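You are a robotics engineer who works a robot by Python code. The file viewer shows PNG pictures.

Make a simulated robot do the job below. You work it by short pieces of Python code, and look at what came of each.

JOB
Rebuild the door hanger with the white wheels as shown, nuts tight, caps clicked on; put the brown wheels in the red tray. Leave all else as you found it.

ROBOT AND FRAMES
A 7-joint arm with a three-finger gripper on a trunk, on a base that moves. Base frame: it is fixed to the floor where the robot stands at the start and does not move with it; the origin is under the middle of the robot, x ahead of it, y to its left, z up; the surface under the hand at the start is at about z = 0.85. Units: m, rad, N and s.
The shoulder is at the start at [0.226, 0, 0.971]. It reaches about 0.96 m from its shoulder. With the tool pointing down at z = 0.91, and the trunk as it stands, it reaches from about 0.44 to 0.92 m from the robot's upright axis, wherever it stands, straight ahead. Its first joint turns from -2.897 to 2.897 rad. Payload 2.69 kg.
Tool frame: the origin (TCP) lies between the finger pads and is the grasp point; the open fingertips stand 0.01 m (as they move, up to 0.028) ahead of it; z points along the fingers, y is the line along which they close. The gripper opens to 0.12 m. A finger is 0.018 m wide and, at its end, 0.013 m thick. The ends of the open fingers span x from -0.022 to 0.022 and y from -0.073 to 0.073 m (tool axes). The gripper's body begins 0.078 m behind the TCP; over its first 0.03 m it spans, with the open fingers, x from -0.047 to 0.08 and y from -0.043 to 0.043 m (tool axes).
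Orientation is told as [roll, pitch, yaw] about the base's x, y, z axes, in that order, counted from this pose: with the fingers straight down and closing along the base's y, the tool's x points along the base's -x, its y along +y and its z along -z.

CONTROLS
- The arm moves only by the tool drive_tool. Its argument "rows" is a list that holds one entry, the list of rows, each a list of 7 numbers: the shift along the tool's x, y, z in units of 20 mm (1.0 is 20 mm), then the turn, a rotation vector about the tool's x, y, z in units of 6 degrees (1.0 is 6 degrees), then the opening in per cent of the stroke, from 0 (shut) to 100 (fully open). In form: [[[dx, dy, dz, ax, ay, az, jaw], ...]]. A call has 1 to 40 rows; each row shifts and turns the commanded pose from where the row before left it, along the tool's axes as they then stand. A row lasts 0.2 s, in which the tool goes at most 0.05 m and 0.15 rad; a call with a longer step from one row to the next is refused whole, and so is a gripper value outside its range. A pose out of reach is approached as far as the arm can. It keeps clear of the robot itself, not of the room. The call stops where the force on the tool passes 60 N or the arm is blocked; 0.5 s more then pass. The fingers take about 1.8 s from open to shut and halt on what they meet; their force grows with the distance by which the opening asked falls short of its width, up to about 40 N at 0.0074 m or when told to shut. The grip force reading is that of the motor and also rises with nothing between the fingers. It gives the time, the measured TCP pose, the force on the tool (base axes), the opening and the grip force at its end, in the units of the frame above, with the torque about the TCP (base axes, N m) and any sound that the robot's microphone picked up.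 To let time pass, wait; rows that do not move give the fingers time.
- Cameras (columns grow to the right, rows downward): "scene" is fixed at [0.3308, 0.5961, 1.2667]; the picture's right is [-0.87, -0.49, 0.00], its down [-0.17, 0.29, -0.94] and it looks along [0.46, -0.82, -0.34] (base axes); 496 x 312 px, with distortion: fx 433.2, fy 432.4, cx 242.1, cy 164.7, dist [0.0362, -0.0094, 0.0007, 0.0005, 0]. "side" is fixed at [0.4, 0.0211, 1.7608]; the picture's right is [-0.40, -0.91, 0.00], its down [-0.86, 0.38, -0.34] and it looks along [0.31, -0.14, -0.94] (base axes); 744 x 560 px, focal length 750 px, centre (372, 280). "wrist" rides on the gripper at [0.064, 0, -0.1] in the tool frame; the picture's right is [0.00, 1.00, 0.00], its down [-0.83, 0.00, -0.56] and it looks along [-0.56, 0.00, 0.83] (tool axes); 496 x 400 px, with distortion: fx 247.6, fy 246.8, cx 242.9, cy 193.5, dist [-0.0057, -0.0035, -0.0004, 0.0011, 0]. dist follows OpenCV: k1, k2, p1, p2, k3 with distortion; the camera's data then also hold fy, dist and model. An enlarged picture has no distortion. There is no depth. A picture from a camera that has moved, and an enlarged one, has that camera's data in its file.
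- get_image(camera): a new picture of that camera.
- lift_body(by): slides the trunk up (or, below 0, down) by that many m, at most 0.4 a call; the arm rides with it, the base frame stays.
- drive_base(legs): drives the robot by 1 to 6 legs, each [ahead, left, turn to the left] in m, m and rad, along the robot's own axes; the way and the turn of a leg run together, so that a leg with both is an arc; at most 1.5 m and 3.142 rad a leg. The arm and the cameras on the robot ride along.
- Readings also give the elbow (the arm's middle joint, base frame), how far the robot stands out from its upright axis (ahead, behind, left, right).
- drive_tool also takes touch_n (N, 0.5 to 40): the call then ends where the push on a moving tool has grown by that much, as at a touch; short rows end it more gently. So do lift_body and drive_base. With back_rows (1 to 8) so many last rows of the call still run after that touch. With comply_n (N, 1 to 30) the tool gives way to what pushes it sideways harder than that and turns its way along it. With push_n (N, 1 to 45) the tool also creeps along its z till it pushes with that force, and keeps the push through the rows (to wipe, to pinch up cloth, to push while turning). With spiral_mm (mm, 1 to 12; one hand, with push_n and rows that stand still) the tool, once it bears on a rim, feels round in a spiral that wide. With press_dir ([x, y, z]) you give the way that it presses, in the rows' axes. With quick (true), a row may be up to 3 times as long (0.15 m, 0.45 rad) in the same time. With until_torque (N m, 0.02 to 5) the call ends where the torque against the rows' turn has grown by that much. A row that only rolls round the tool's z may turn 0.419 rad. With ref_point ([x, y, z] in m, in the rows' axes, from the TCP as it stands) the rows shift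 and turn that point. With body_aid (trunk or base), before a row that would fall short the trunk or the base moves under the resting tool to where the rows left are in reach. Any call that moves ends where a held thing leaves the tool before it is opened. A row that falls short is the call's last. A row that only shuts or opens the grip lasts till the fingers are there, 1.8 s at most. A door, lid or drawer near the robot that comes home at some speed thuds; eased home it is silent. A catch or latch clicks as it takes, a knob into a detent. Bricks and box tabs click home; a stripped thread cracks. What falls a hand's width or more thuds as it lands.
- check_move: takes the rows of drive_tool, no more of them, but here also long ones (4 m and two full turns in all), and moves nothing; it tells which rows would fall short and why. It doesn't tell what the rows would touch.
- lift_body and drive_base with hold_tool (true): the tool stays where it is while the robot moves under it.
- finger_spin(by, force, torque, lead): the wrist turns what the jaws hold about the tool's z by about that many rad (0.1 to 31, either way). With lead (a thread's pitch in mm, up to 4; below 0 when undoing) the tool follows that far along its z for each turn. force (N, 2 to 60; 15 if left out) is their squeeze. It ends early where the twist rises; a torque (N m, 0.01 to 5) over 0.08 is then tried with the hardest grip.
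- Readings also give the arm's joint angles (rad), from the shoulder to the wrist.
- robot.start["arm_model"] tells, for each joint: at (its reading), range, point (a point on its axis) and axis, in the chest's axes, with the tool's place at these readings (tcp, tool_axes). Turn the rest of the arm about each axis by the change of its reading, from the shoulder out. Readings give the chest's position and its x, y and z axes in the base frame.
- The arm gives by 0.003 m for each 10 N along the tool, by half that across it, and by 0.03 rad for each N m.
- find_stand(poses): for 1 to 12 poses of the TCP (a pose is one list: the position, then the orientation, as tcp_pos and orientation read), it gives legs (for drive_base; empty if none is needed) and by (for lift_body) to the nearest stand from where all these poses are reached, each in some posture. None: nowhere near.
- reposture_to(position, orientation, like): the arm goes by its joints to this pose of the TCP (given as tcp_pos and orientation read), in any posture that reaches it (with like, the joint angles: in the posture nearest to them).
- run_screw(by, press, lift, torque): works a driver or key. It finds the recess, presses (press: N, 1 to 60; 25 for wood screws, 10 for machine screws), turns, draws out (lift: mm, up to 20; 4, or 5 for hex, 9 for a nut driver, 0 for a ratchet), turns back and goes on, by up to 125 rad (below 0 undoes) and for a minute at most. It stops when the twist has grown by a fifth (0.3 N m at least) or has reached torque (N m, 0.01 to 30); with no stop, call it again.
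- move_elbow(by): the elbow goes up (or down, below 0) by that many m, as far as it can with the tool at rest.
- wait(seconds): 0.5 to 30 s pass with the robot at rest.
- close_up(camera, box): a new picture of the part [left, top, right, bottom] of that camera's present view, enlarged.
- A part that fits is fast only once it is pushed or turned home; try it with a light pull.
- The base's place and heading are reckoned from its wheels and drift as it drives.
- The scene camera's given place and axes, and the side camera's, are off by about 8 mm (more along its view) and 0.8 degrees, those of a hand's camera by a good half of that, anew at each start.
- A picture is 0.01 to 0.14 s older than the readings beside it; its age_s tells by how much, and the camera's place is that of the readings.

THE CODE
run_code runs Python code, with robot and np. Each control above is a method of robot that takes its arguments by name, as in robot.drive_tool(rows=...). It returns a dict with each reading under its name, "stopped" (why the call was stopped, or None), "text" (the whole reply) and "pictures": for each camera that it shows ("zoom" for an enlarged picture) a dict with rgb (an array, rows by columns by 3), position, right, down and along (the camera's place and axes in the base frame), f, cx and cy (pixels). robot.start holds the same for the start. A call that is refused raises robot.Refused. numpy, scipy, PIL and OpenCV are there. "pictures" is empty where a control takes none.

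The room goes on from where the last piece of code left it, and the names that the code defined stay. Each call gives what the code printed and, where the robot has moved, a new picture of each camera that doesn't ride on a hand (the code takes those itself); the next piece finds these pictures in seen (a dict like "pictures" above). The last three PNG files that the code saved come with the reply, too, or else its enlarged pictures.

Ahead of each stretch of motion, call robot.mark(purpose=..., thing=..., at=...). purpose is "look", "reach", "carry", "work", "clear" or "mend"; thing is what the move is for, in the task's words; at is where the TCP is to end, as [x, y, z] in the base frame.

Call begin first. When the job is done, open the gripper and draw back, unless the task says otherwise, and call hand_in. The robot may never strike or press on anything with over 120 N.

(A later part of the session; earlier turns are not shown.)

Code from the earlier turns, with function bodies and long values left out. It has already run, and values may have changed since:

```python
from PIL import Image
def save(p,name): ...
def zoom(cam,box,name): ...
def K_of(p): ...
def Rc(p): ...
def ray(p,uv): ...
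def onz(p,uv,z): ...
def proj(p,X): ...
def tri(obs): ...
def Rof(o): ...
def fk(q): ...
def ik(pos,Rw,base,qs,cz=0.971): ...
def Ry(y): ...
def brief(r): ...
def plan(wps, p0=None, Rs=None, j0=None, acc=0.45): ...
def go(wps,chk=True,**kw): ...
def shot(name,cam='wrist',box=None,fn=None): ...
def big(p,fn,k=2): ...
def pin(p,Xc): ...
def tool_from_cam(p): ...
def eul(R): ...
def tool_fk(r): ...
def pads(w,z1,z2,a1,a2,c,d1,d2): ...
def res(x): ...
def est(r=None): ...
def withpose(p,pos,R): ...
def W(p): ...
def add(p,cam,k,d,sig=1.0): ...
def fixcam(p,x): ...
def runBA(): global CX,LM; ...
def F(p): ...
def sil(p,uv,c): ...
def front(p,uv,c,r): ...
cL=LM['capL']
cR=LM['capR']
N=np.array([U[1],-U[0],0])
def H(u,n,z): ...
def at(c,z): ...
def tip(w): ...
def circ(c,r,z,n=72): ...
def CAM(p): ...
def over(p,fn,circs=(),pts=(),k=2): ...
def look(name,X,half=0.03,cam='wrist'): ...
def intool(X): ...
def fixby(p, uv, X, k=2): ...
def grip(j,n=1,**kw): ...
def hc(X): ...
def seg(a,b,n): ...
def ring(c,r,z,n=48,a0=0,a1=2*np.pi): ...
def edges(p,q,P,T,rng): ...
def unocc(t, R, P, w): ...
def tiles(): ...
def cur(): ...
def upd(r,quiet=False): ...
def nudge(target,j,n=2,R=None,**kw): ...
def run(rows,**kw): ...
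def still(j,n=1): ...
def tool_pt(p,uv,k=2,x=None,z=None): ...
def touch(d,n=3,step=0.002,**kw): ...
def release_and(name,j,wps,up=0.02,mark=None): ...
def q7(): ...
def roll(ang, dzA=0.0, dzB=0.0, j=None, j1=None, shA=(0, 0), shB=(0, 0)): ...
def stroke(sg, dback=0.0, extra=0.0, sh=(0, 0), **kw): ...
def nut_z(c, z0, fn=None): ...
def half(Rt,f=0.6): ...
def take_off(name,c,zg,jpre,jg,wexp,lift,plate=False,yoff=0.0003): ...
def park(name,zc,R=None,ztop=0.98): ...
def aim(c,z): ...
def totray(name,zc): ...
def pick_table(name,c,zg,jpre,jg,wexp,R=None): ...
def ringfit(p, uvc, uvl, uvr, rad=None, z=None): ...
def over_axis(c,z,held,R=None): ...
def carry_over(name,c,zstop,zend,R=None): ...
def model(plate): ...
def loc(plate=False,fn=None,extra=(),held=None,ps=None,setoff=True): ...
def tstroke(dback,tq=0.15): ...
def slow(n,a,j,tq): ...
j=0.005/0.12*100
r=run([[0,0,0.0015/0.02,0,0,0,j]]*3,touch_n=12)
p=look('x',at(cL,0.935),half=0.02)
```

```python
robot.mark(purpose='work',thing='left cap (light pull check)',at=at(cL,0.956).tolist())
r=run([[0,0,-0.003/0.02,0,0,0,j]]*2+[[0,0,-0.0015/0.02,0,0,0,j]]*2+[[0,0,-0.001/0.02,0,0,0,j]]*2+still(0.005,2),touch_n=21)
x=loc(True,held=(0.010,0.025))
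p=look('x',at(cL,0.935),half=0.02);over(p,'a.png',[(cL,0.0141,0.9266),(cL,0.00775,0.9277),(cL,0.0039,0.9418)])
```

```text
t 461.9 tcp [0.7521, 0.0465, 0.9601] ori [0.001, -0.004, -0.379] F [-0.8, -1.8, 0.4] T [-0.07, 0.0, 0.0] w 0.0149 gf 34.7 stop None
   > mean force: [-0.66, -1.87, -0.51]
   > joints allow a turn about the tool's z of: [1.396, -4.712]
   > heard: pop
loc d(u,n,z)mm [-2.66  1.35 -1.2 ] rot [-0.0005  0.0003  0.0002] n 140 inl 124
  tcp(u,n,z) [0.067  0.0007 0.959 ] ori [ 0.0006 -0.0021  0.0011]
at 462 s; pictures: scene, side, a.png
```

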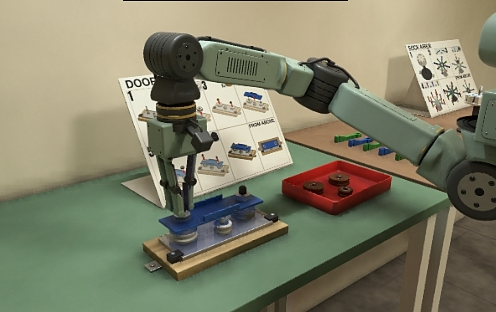

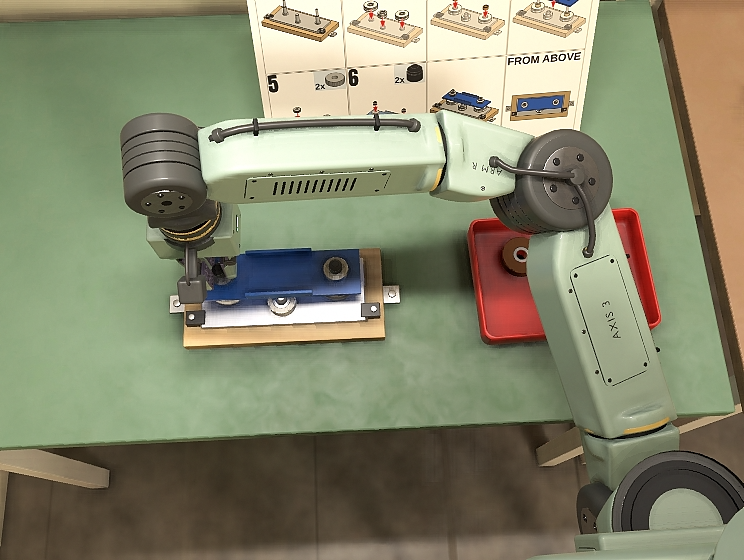

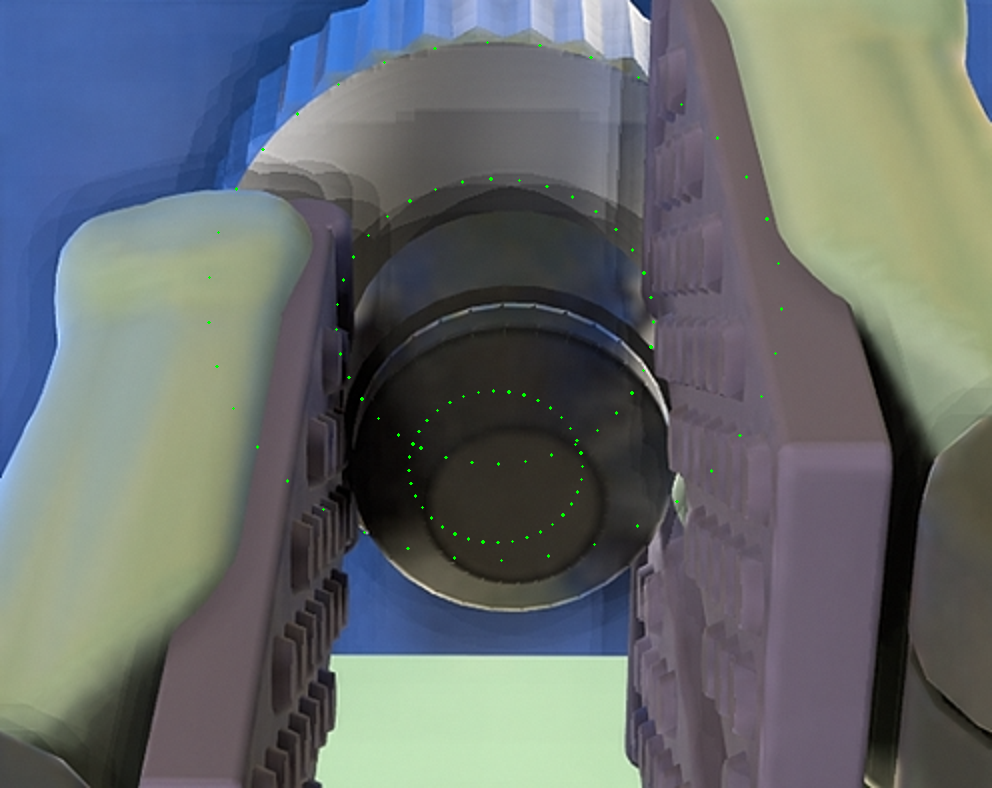

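```python
robot.mark(purpose='mend',thing='left cap (press on again)',at=at(cL,0.955).tolist())
rows=[[0,-0.0003/0.02,-0.0025/0.02,0,0,0,j]]+[[0,0,0.00225/0.02,0,0,0,j]]*6
r=run(rows,touch_n=20)
x=loc(True,held=(0.010,0.025))
p=look('x',at(cL,0.935),half=0.02);over(p,'a.png',[(cL,0.0141,0.9266),(cL,0.00775,0.9277),(cL,0.0039,0.9418)])
```

```text
t 463.5 tcp [0.7514, 0.0448, 0.9556] ori [0.006, -0.007, -0.382] F [4.6, 0.6, 14.9] T [0.03, -0.1, -0.03] w 0.0149 gf 34.6 stop None
   > joints allow a turn about the tool's z of: [1.396, -4.712]
   > heard: snap
loc d(u,n,z)mm [-1.73  1.1  -0.67] rot [-0.0008  0.0003  0.0013] n 135 inl 119
  tcp(u,n,z) [0.0661 0.0007 0.9549] ori [ 0.005  -0.0058 -0.0009]
at 464 s; pictures: scene, side, a.png
```

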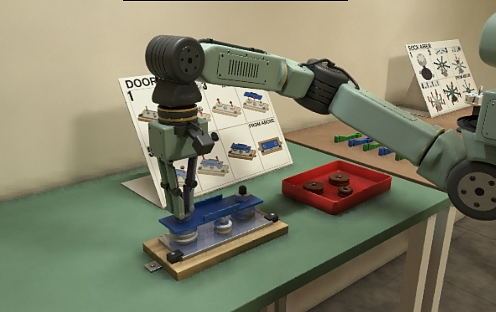

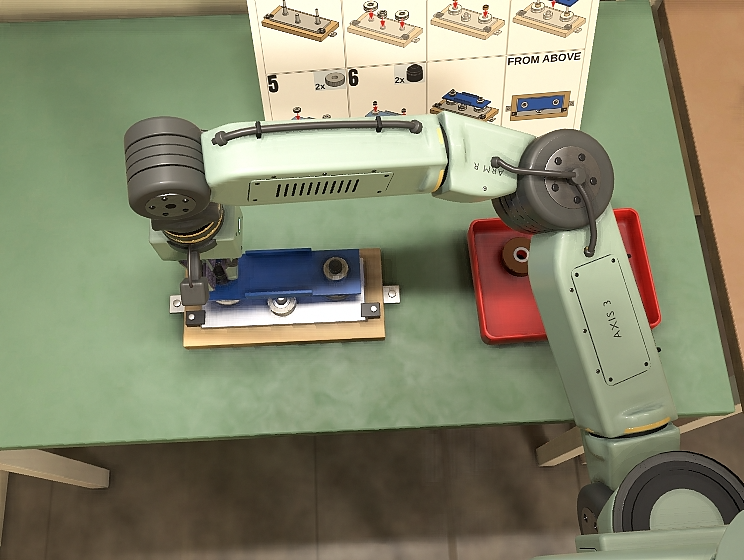

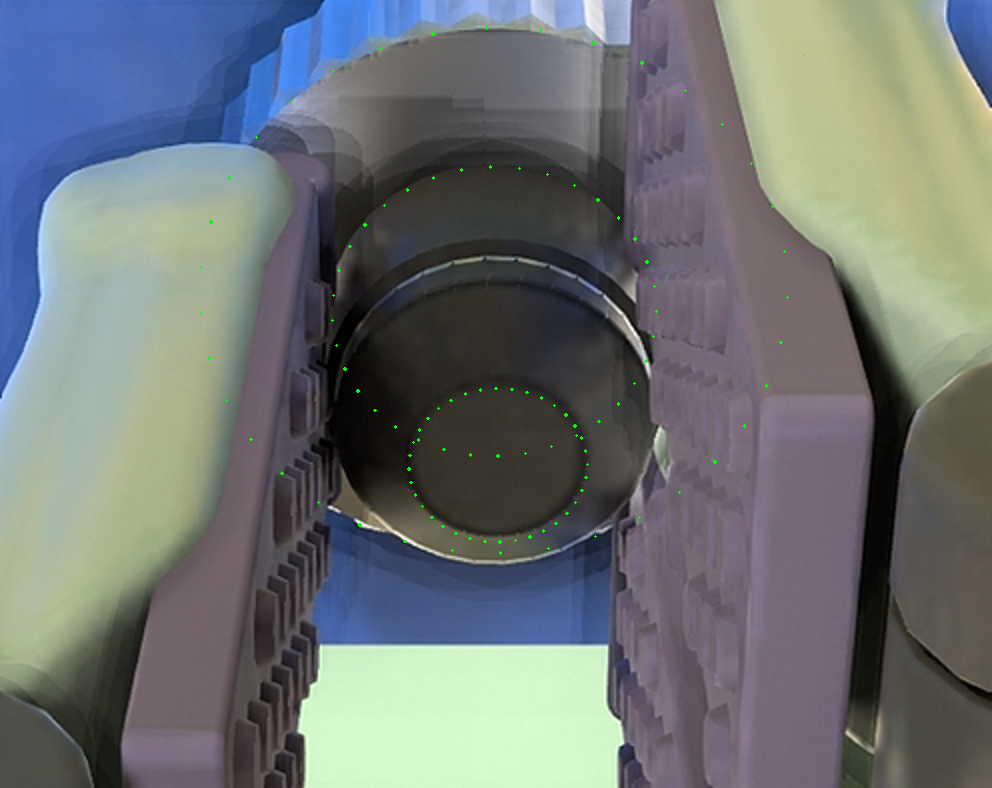

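```python
robot.mark(purpose='work',thing='left cap (ease off, light pull check)',at=at(cL,0.955).tolist())
r=run([[0,0,-0.00275/0.02,0,0,0,j]]*2+still(0.005,2))
```

```text
t 464.4 tcp [0.7515, 0.0448, 0.9556] ori [0.006, 0.0, -0.38] F [3.3, 1.1, 2.7] T [0.08, 0.0, -0.02] w 0.0149 gf 34.1 stop None
   > mean force: [3.26, 0.97, 2.85]
   > joints allow a turn about the tool's z of: [1.396, -4.712]
at 464 s; pictures: scene, side
```

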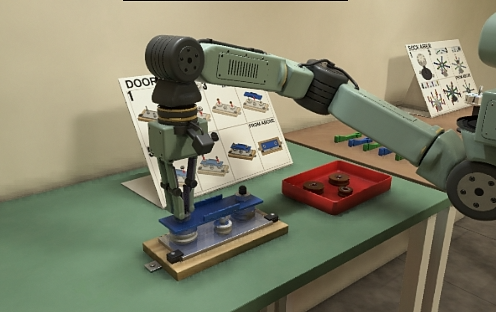

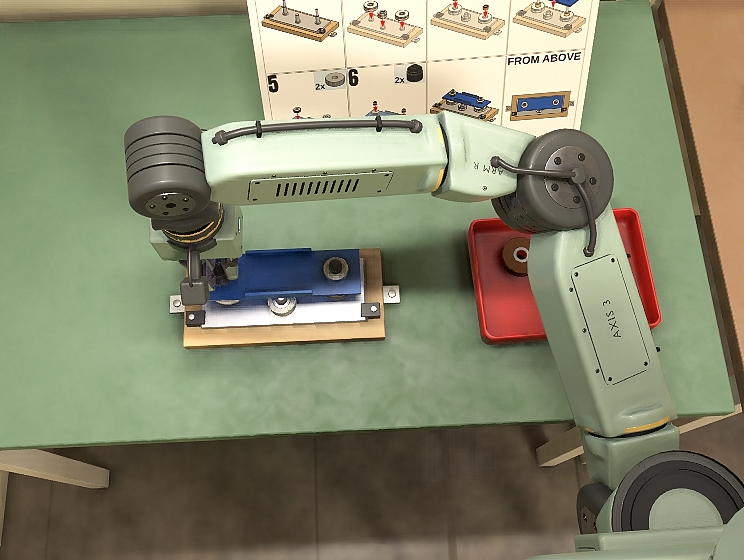

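```python
r=run([[0,0,-0.00115/0.02,0,0,0,j]]*2+still(0.005,2))
```

```text
t 465.3 tcp [0.7515, 0.0449, 0.9556] ori [0.006, 0.002, -0.38] F [3.0, 0.3, -2.3] T [0.09, -0.05, -0.05] w 0.0149 gf 34.2 stop None
   > mean force: [2.77, 0.58, -1.6]
   > joints allow a turn about the tool's z of: [1.396, -4.712]
at 465 s; pictures: scene, side
```

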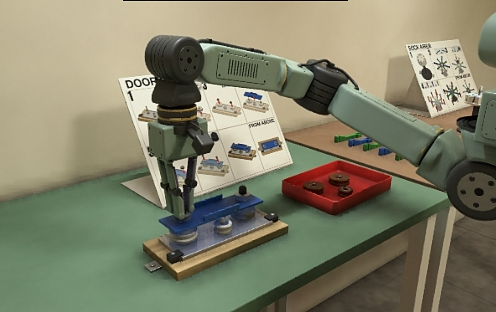

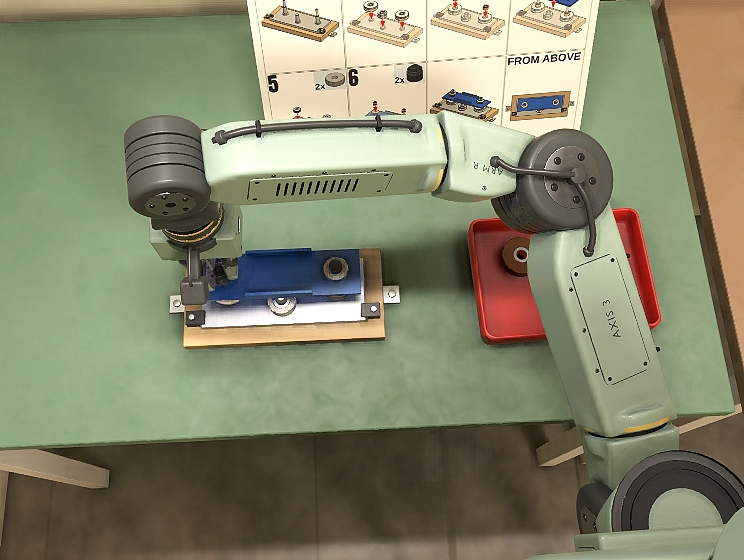

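```python
end=at(cL,1.08)-N*0.10
r=release_and('left cap',0.028,lambda t:[dict(p=at(t,0.995),b=0.015),dict(p=end,j=0.08,v=0.15)],mark=dict(purpose='clear',thing='door hanger',at=end.tolist()))
mid=(np.array(at(cL,0.91))+np.array(at(cR,0.91)))/2
p=look('y',mid,half=0.13,cam='scene');over(p,'a.png',[(cL,0.0039,0.9418),(cR,0.0039,0.9418)],k=3)
p=look('x',mid,half=0.14);over(p,'b.png',[],k=2)
p=look('z',at(cL,0.93),half=0.03,cam='scene');over(p,'c.png',[(cL,0.0039,0.9418),(cL,0.00775,0.9277)])
```

```text
t 466.1 tcp [0.7517, 0.044, 0.9568] ori [0.004, 0.002, -0.38] F [0.1, 0.4, 0.5] T [0.0, 0.0, -0.02] w 0.0278 gf 0.1 stop None
   > mean force: [1.05, 0.61, -0.41]
   > joints allow a turn about the tool's z of: [1.396, -4.712]
t 468.1 tcp [0.6572, 0.0841, 1.0801] ori [0.001, 0.001, -0.382] F [0.2, 0.0, 0.3] T [0.0, 0.02, 0.01] w 0.0806 gf 0.1 stop None
   > joints allow a turn about the tool's z of: [1.047, -4.887]
at 468 s; pictures: scene, side, a.png, b.png, c.png
```

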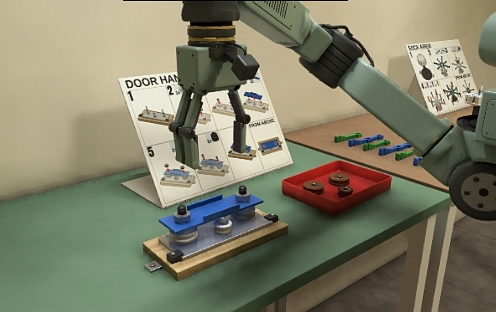

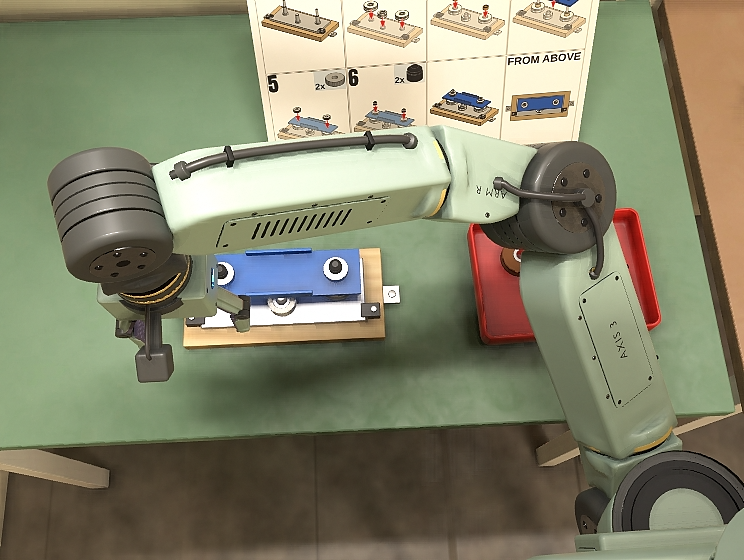

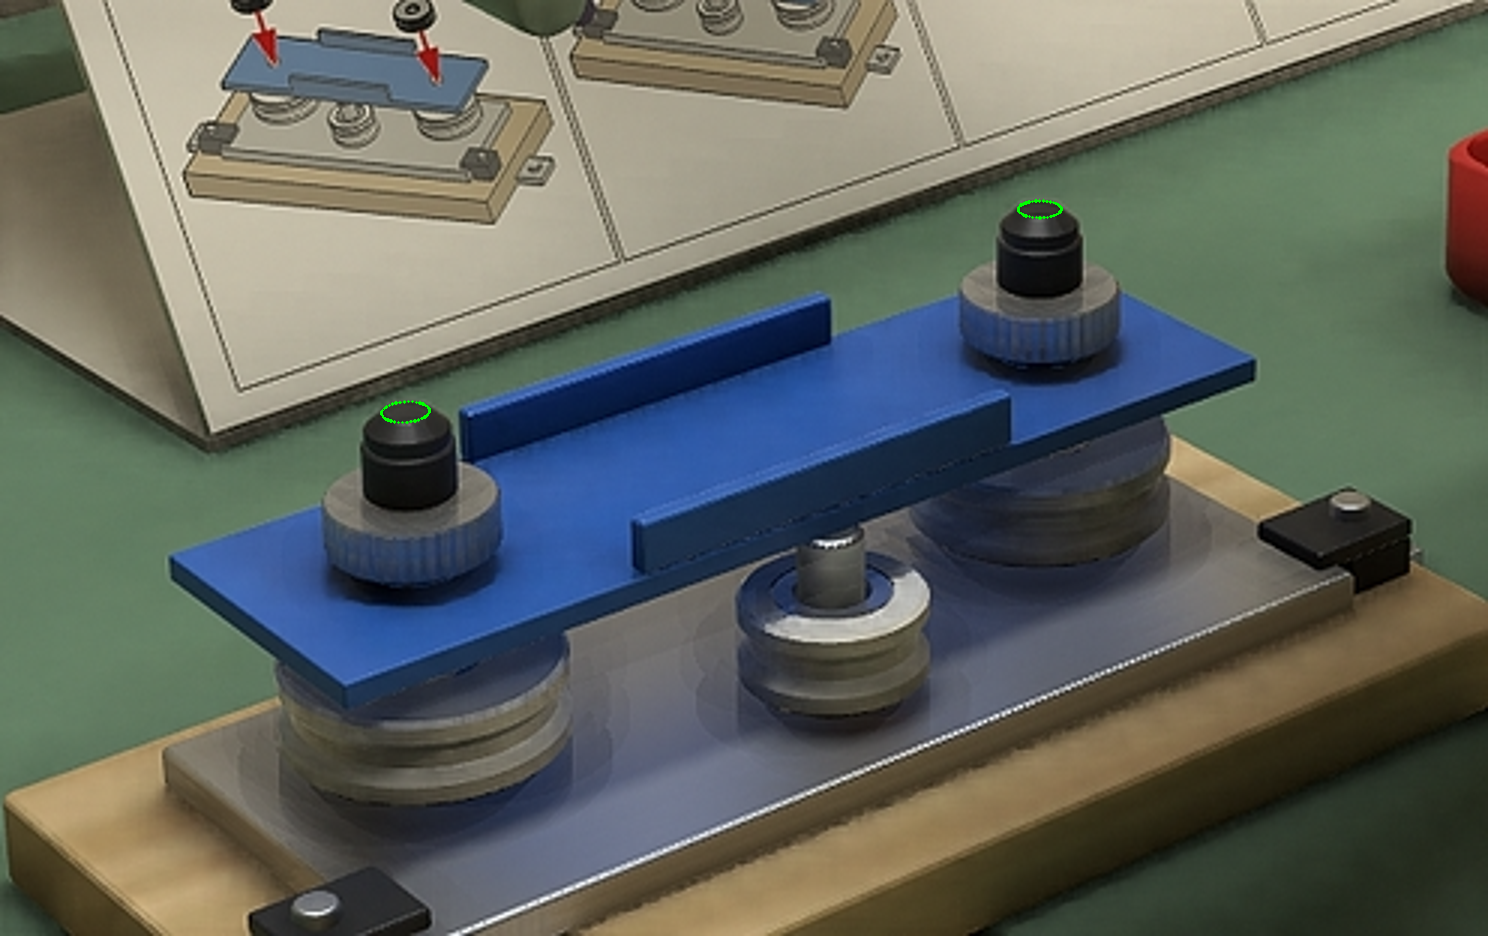

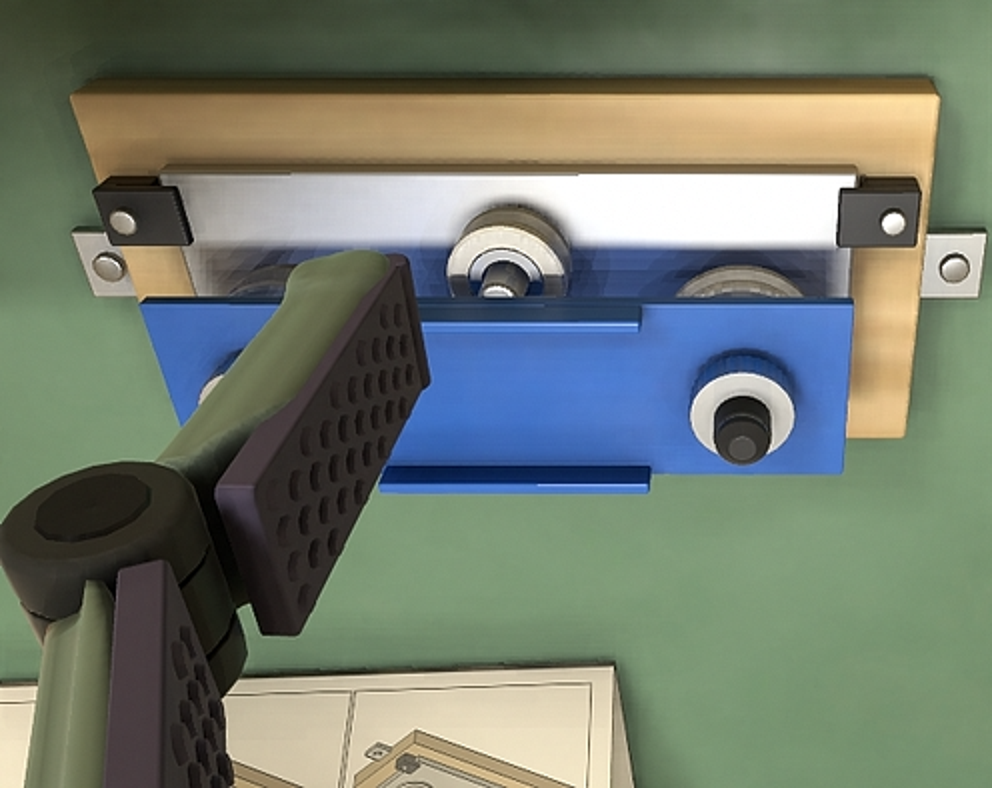

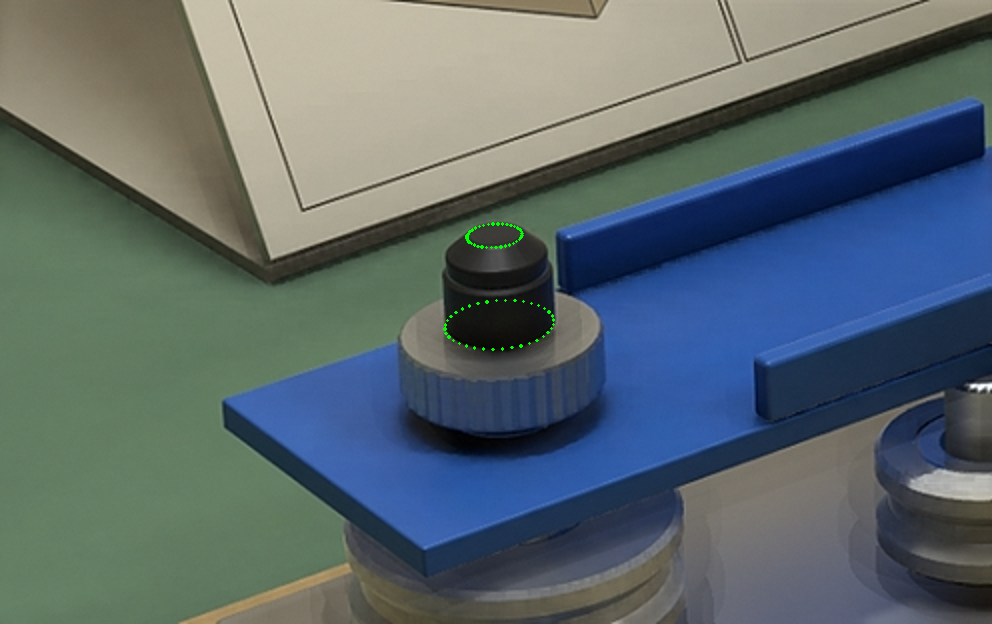

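```python
a=robot.start['pictures']['scene']['rgb'];b=robot.get_image(camera='scene')['pictures']['scene']['rgb']
Image.fromarray(np.vstack([a,b]).astype(np.uint8)).resize((992,1248),Image.BICUBIC).save('a.png')
p=robot.close_up(camera='scene',box=[275,140,400,220])['pictures']['zoom'];Image.fromarray(p['rgb'].astype(np.uint8)).save('b.png')
p=robot.close_up(camera='side',box=[400,40,600,150])['pictures']['zoom'];Image.fromarray(p['rgb'].astype(np.uint8)).save('c.png')
```

```text
at 468 s; pictures: a.png, b.png, c.png
```

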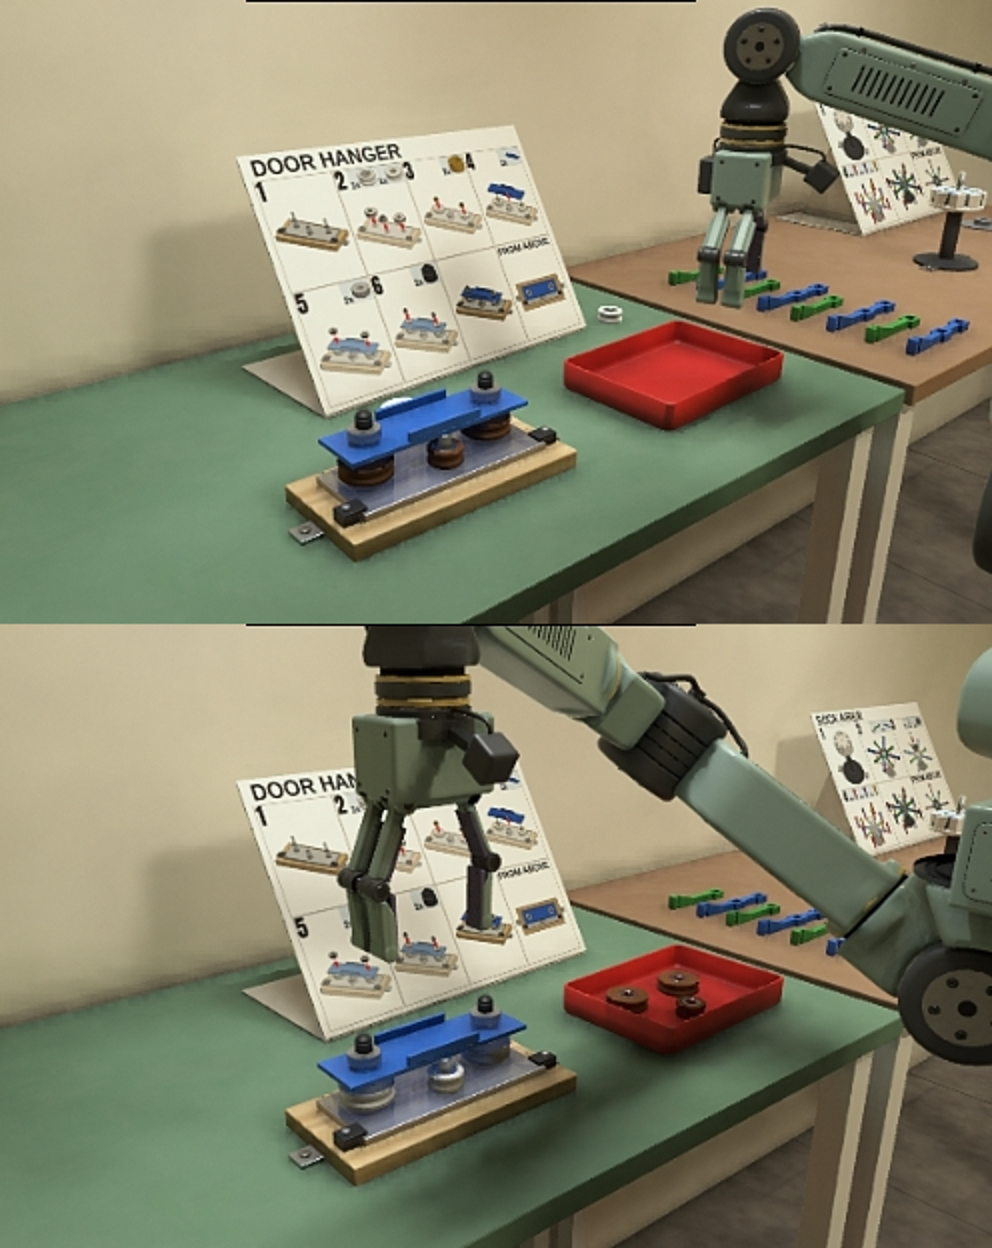

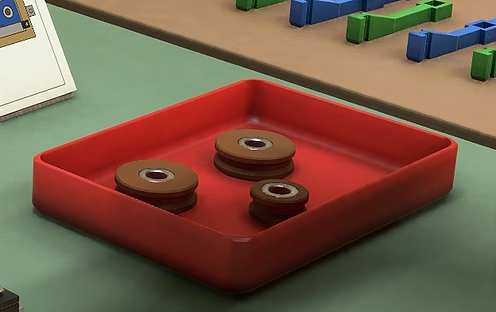

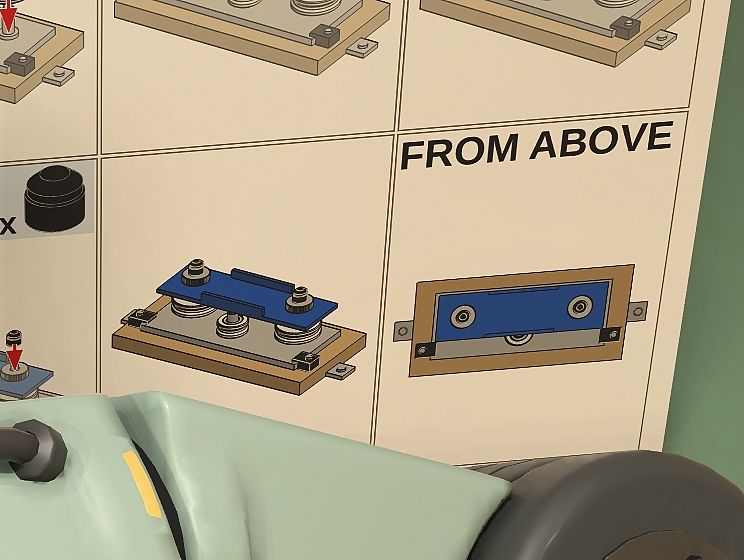

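Request:
hand_in()

```text
Handed in.
```

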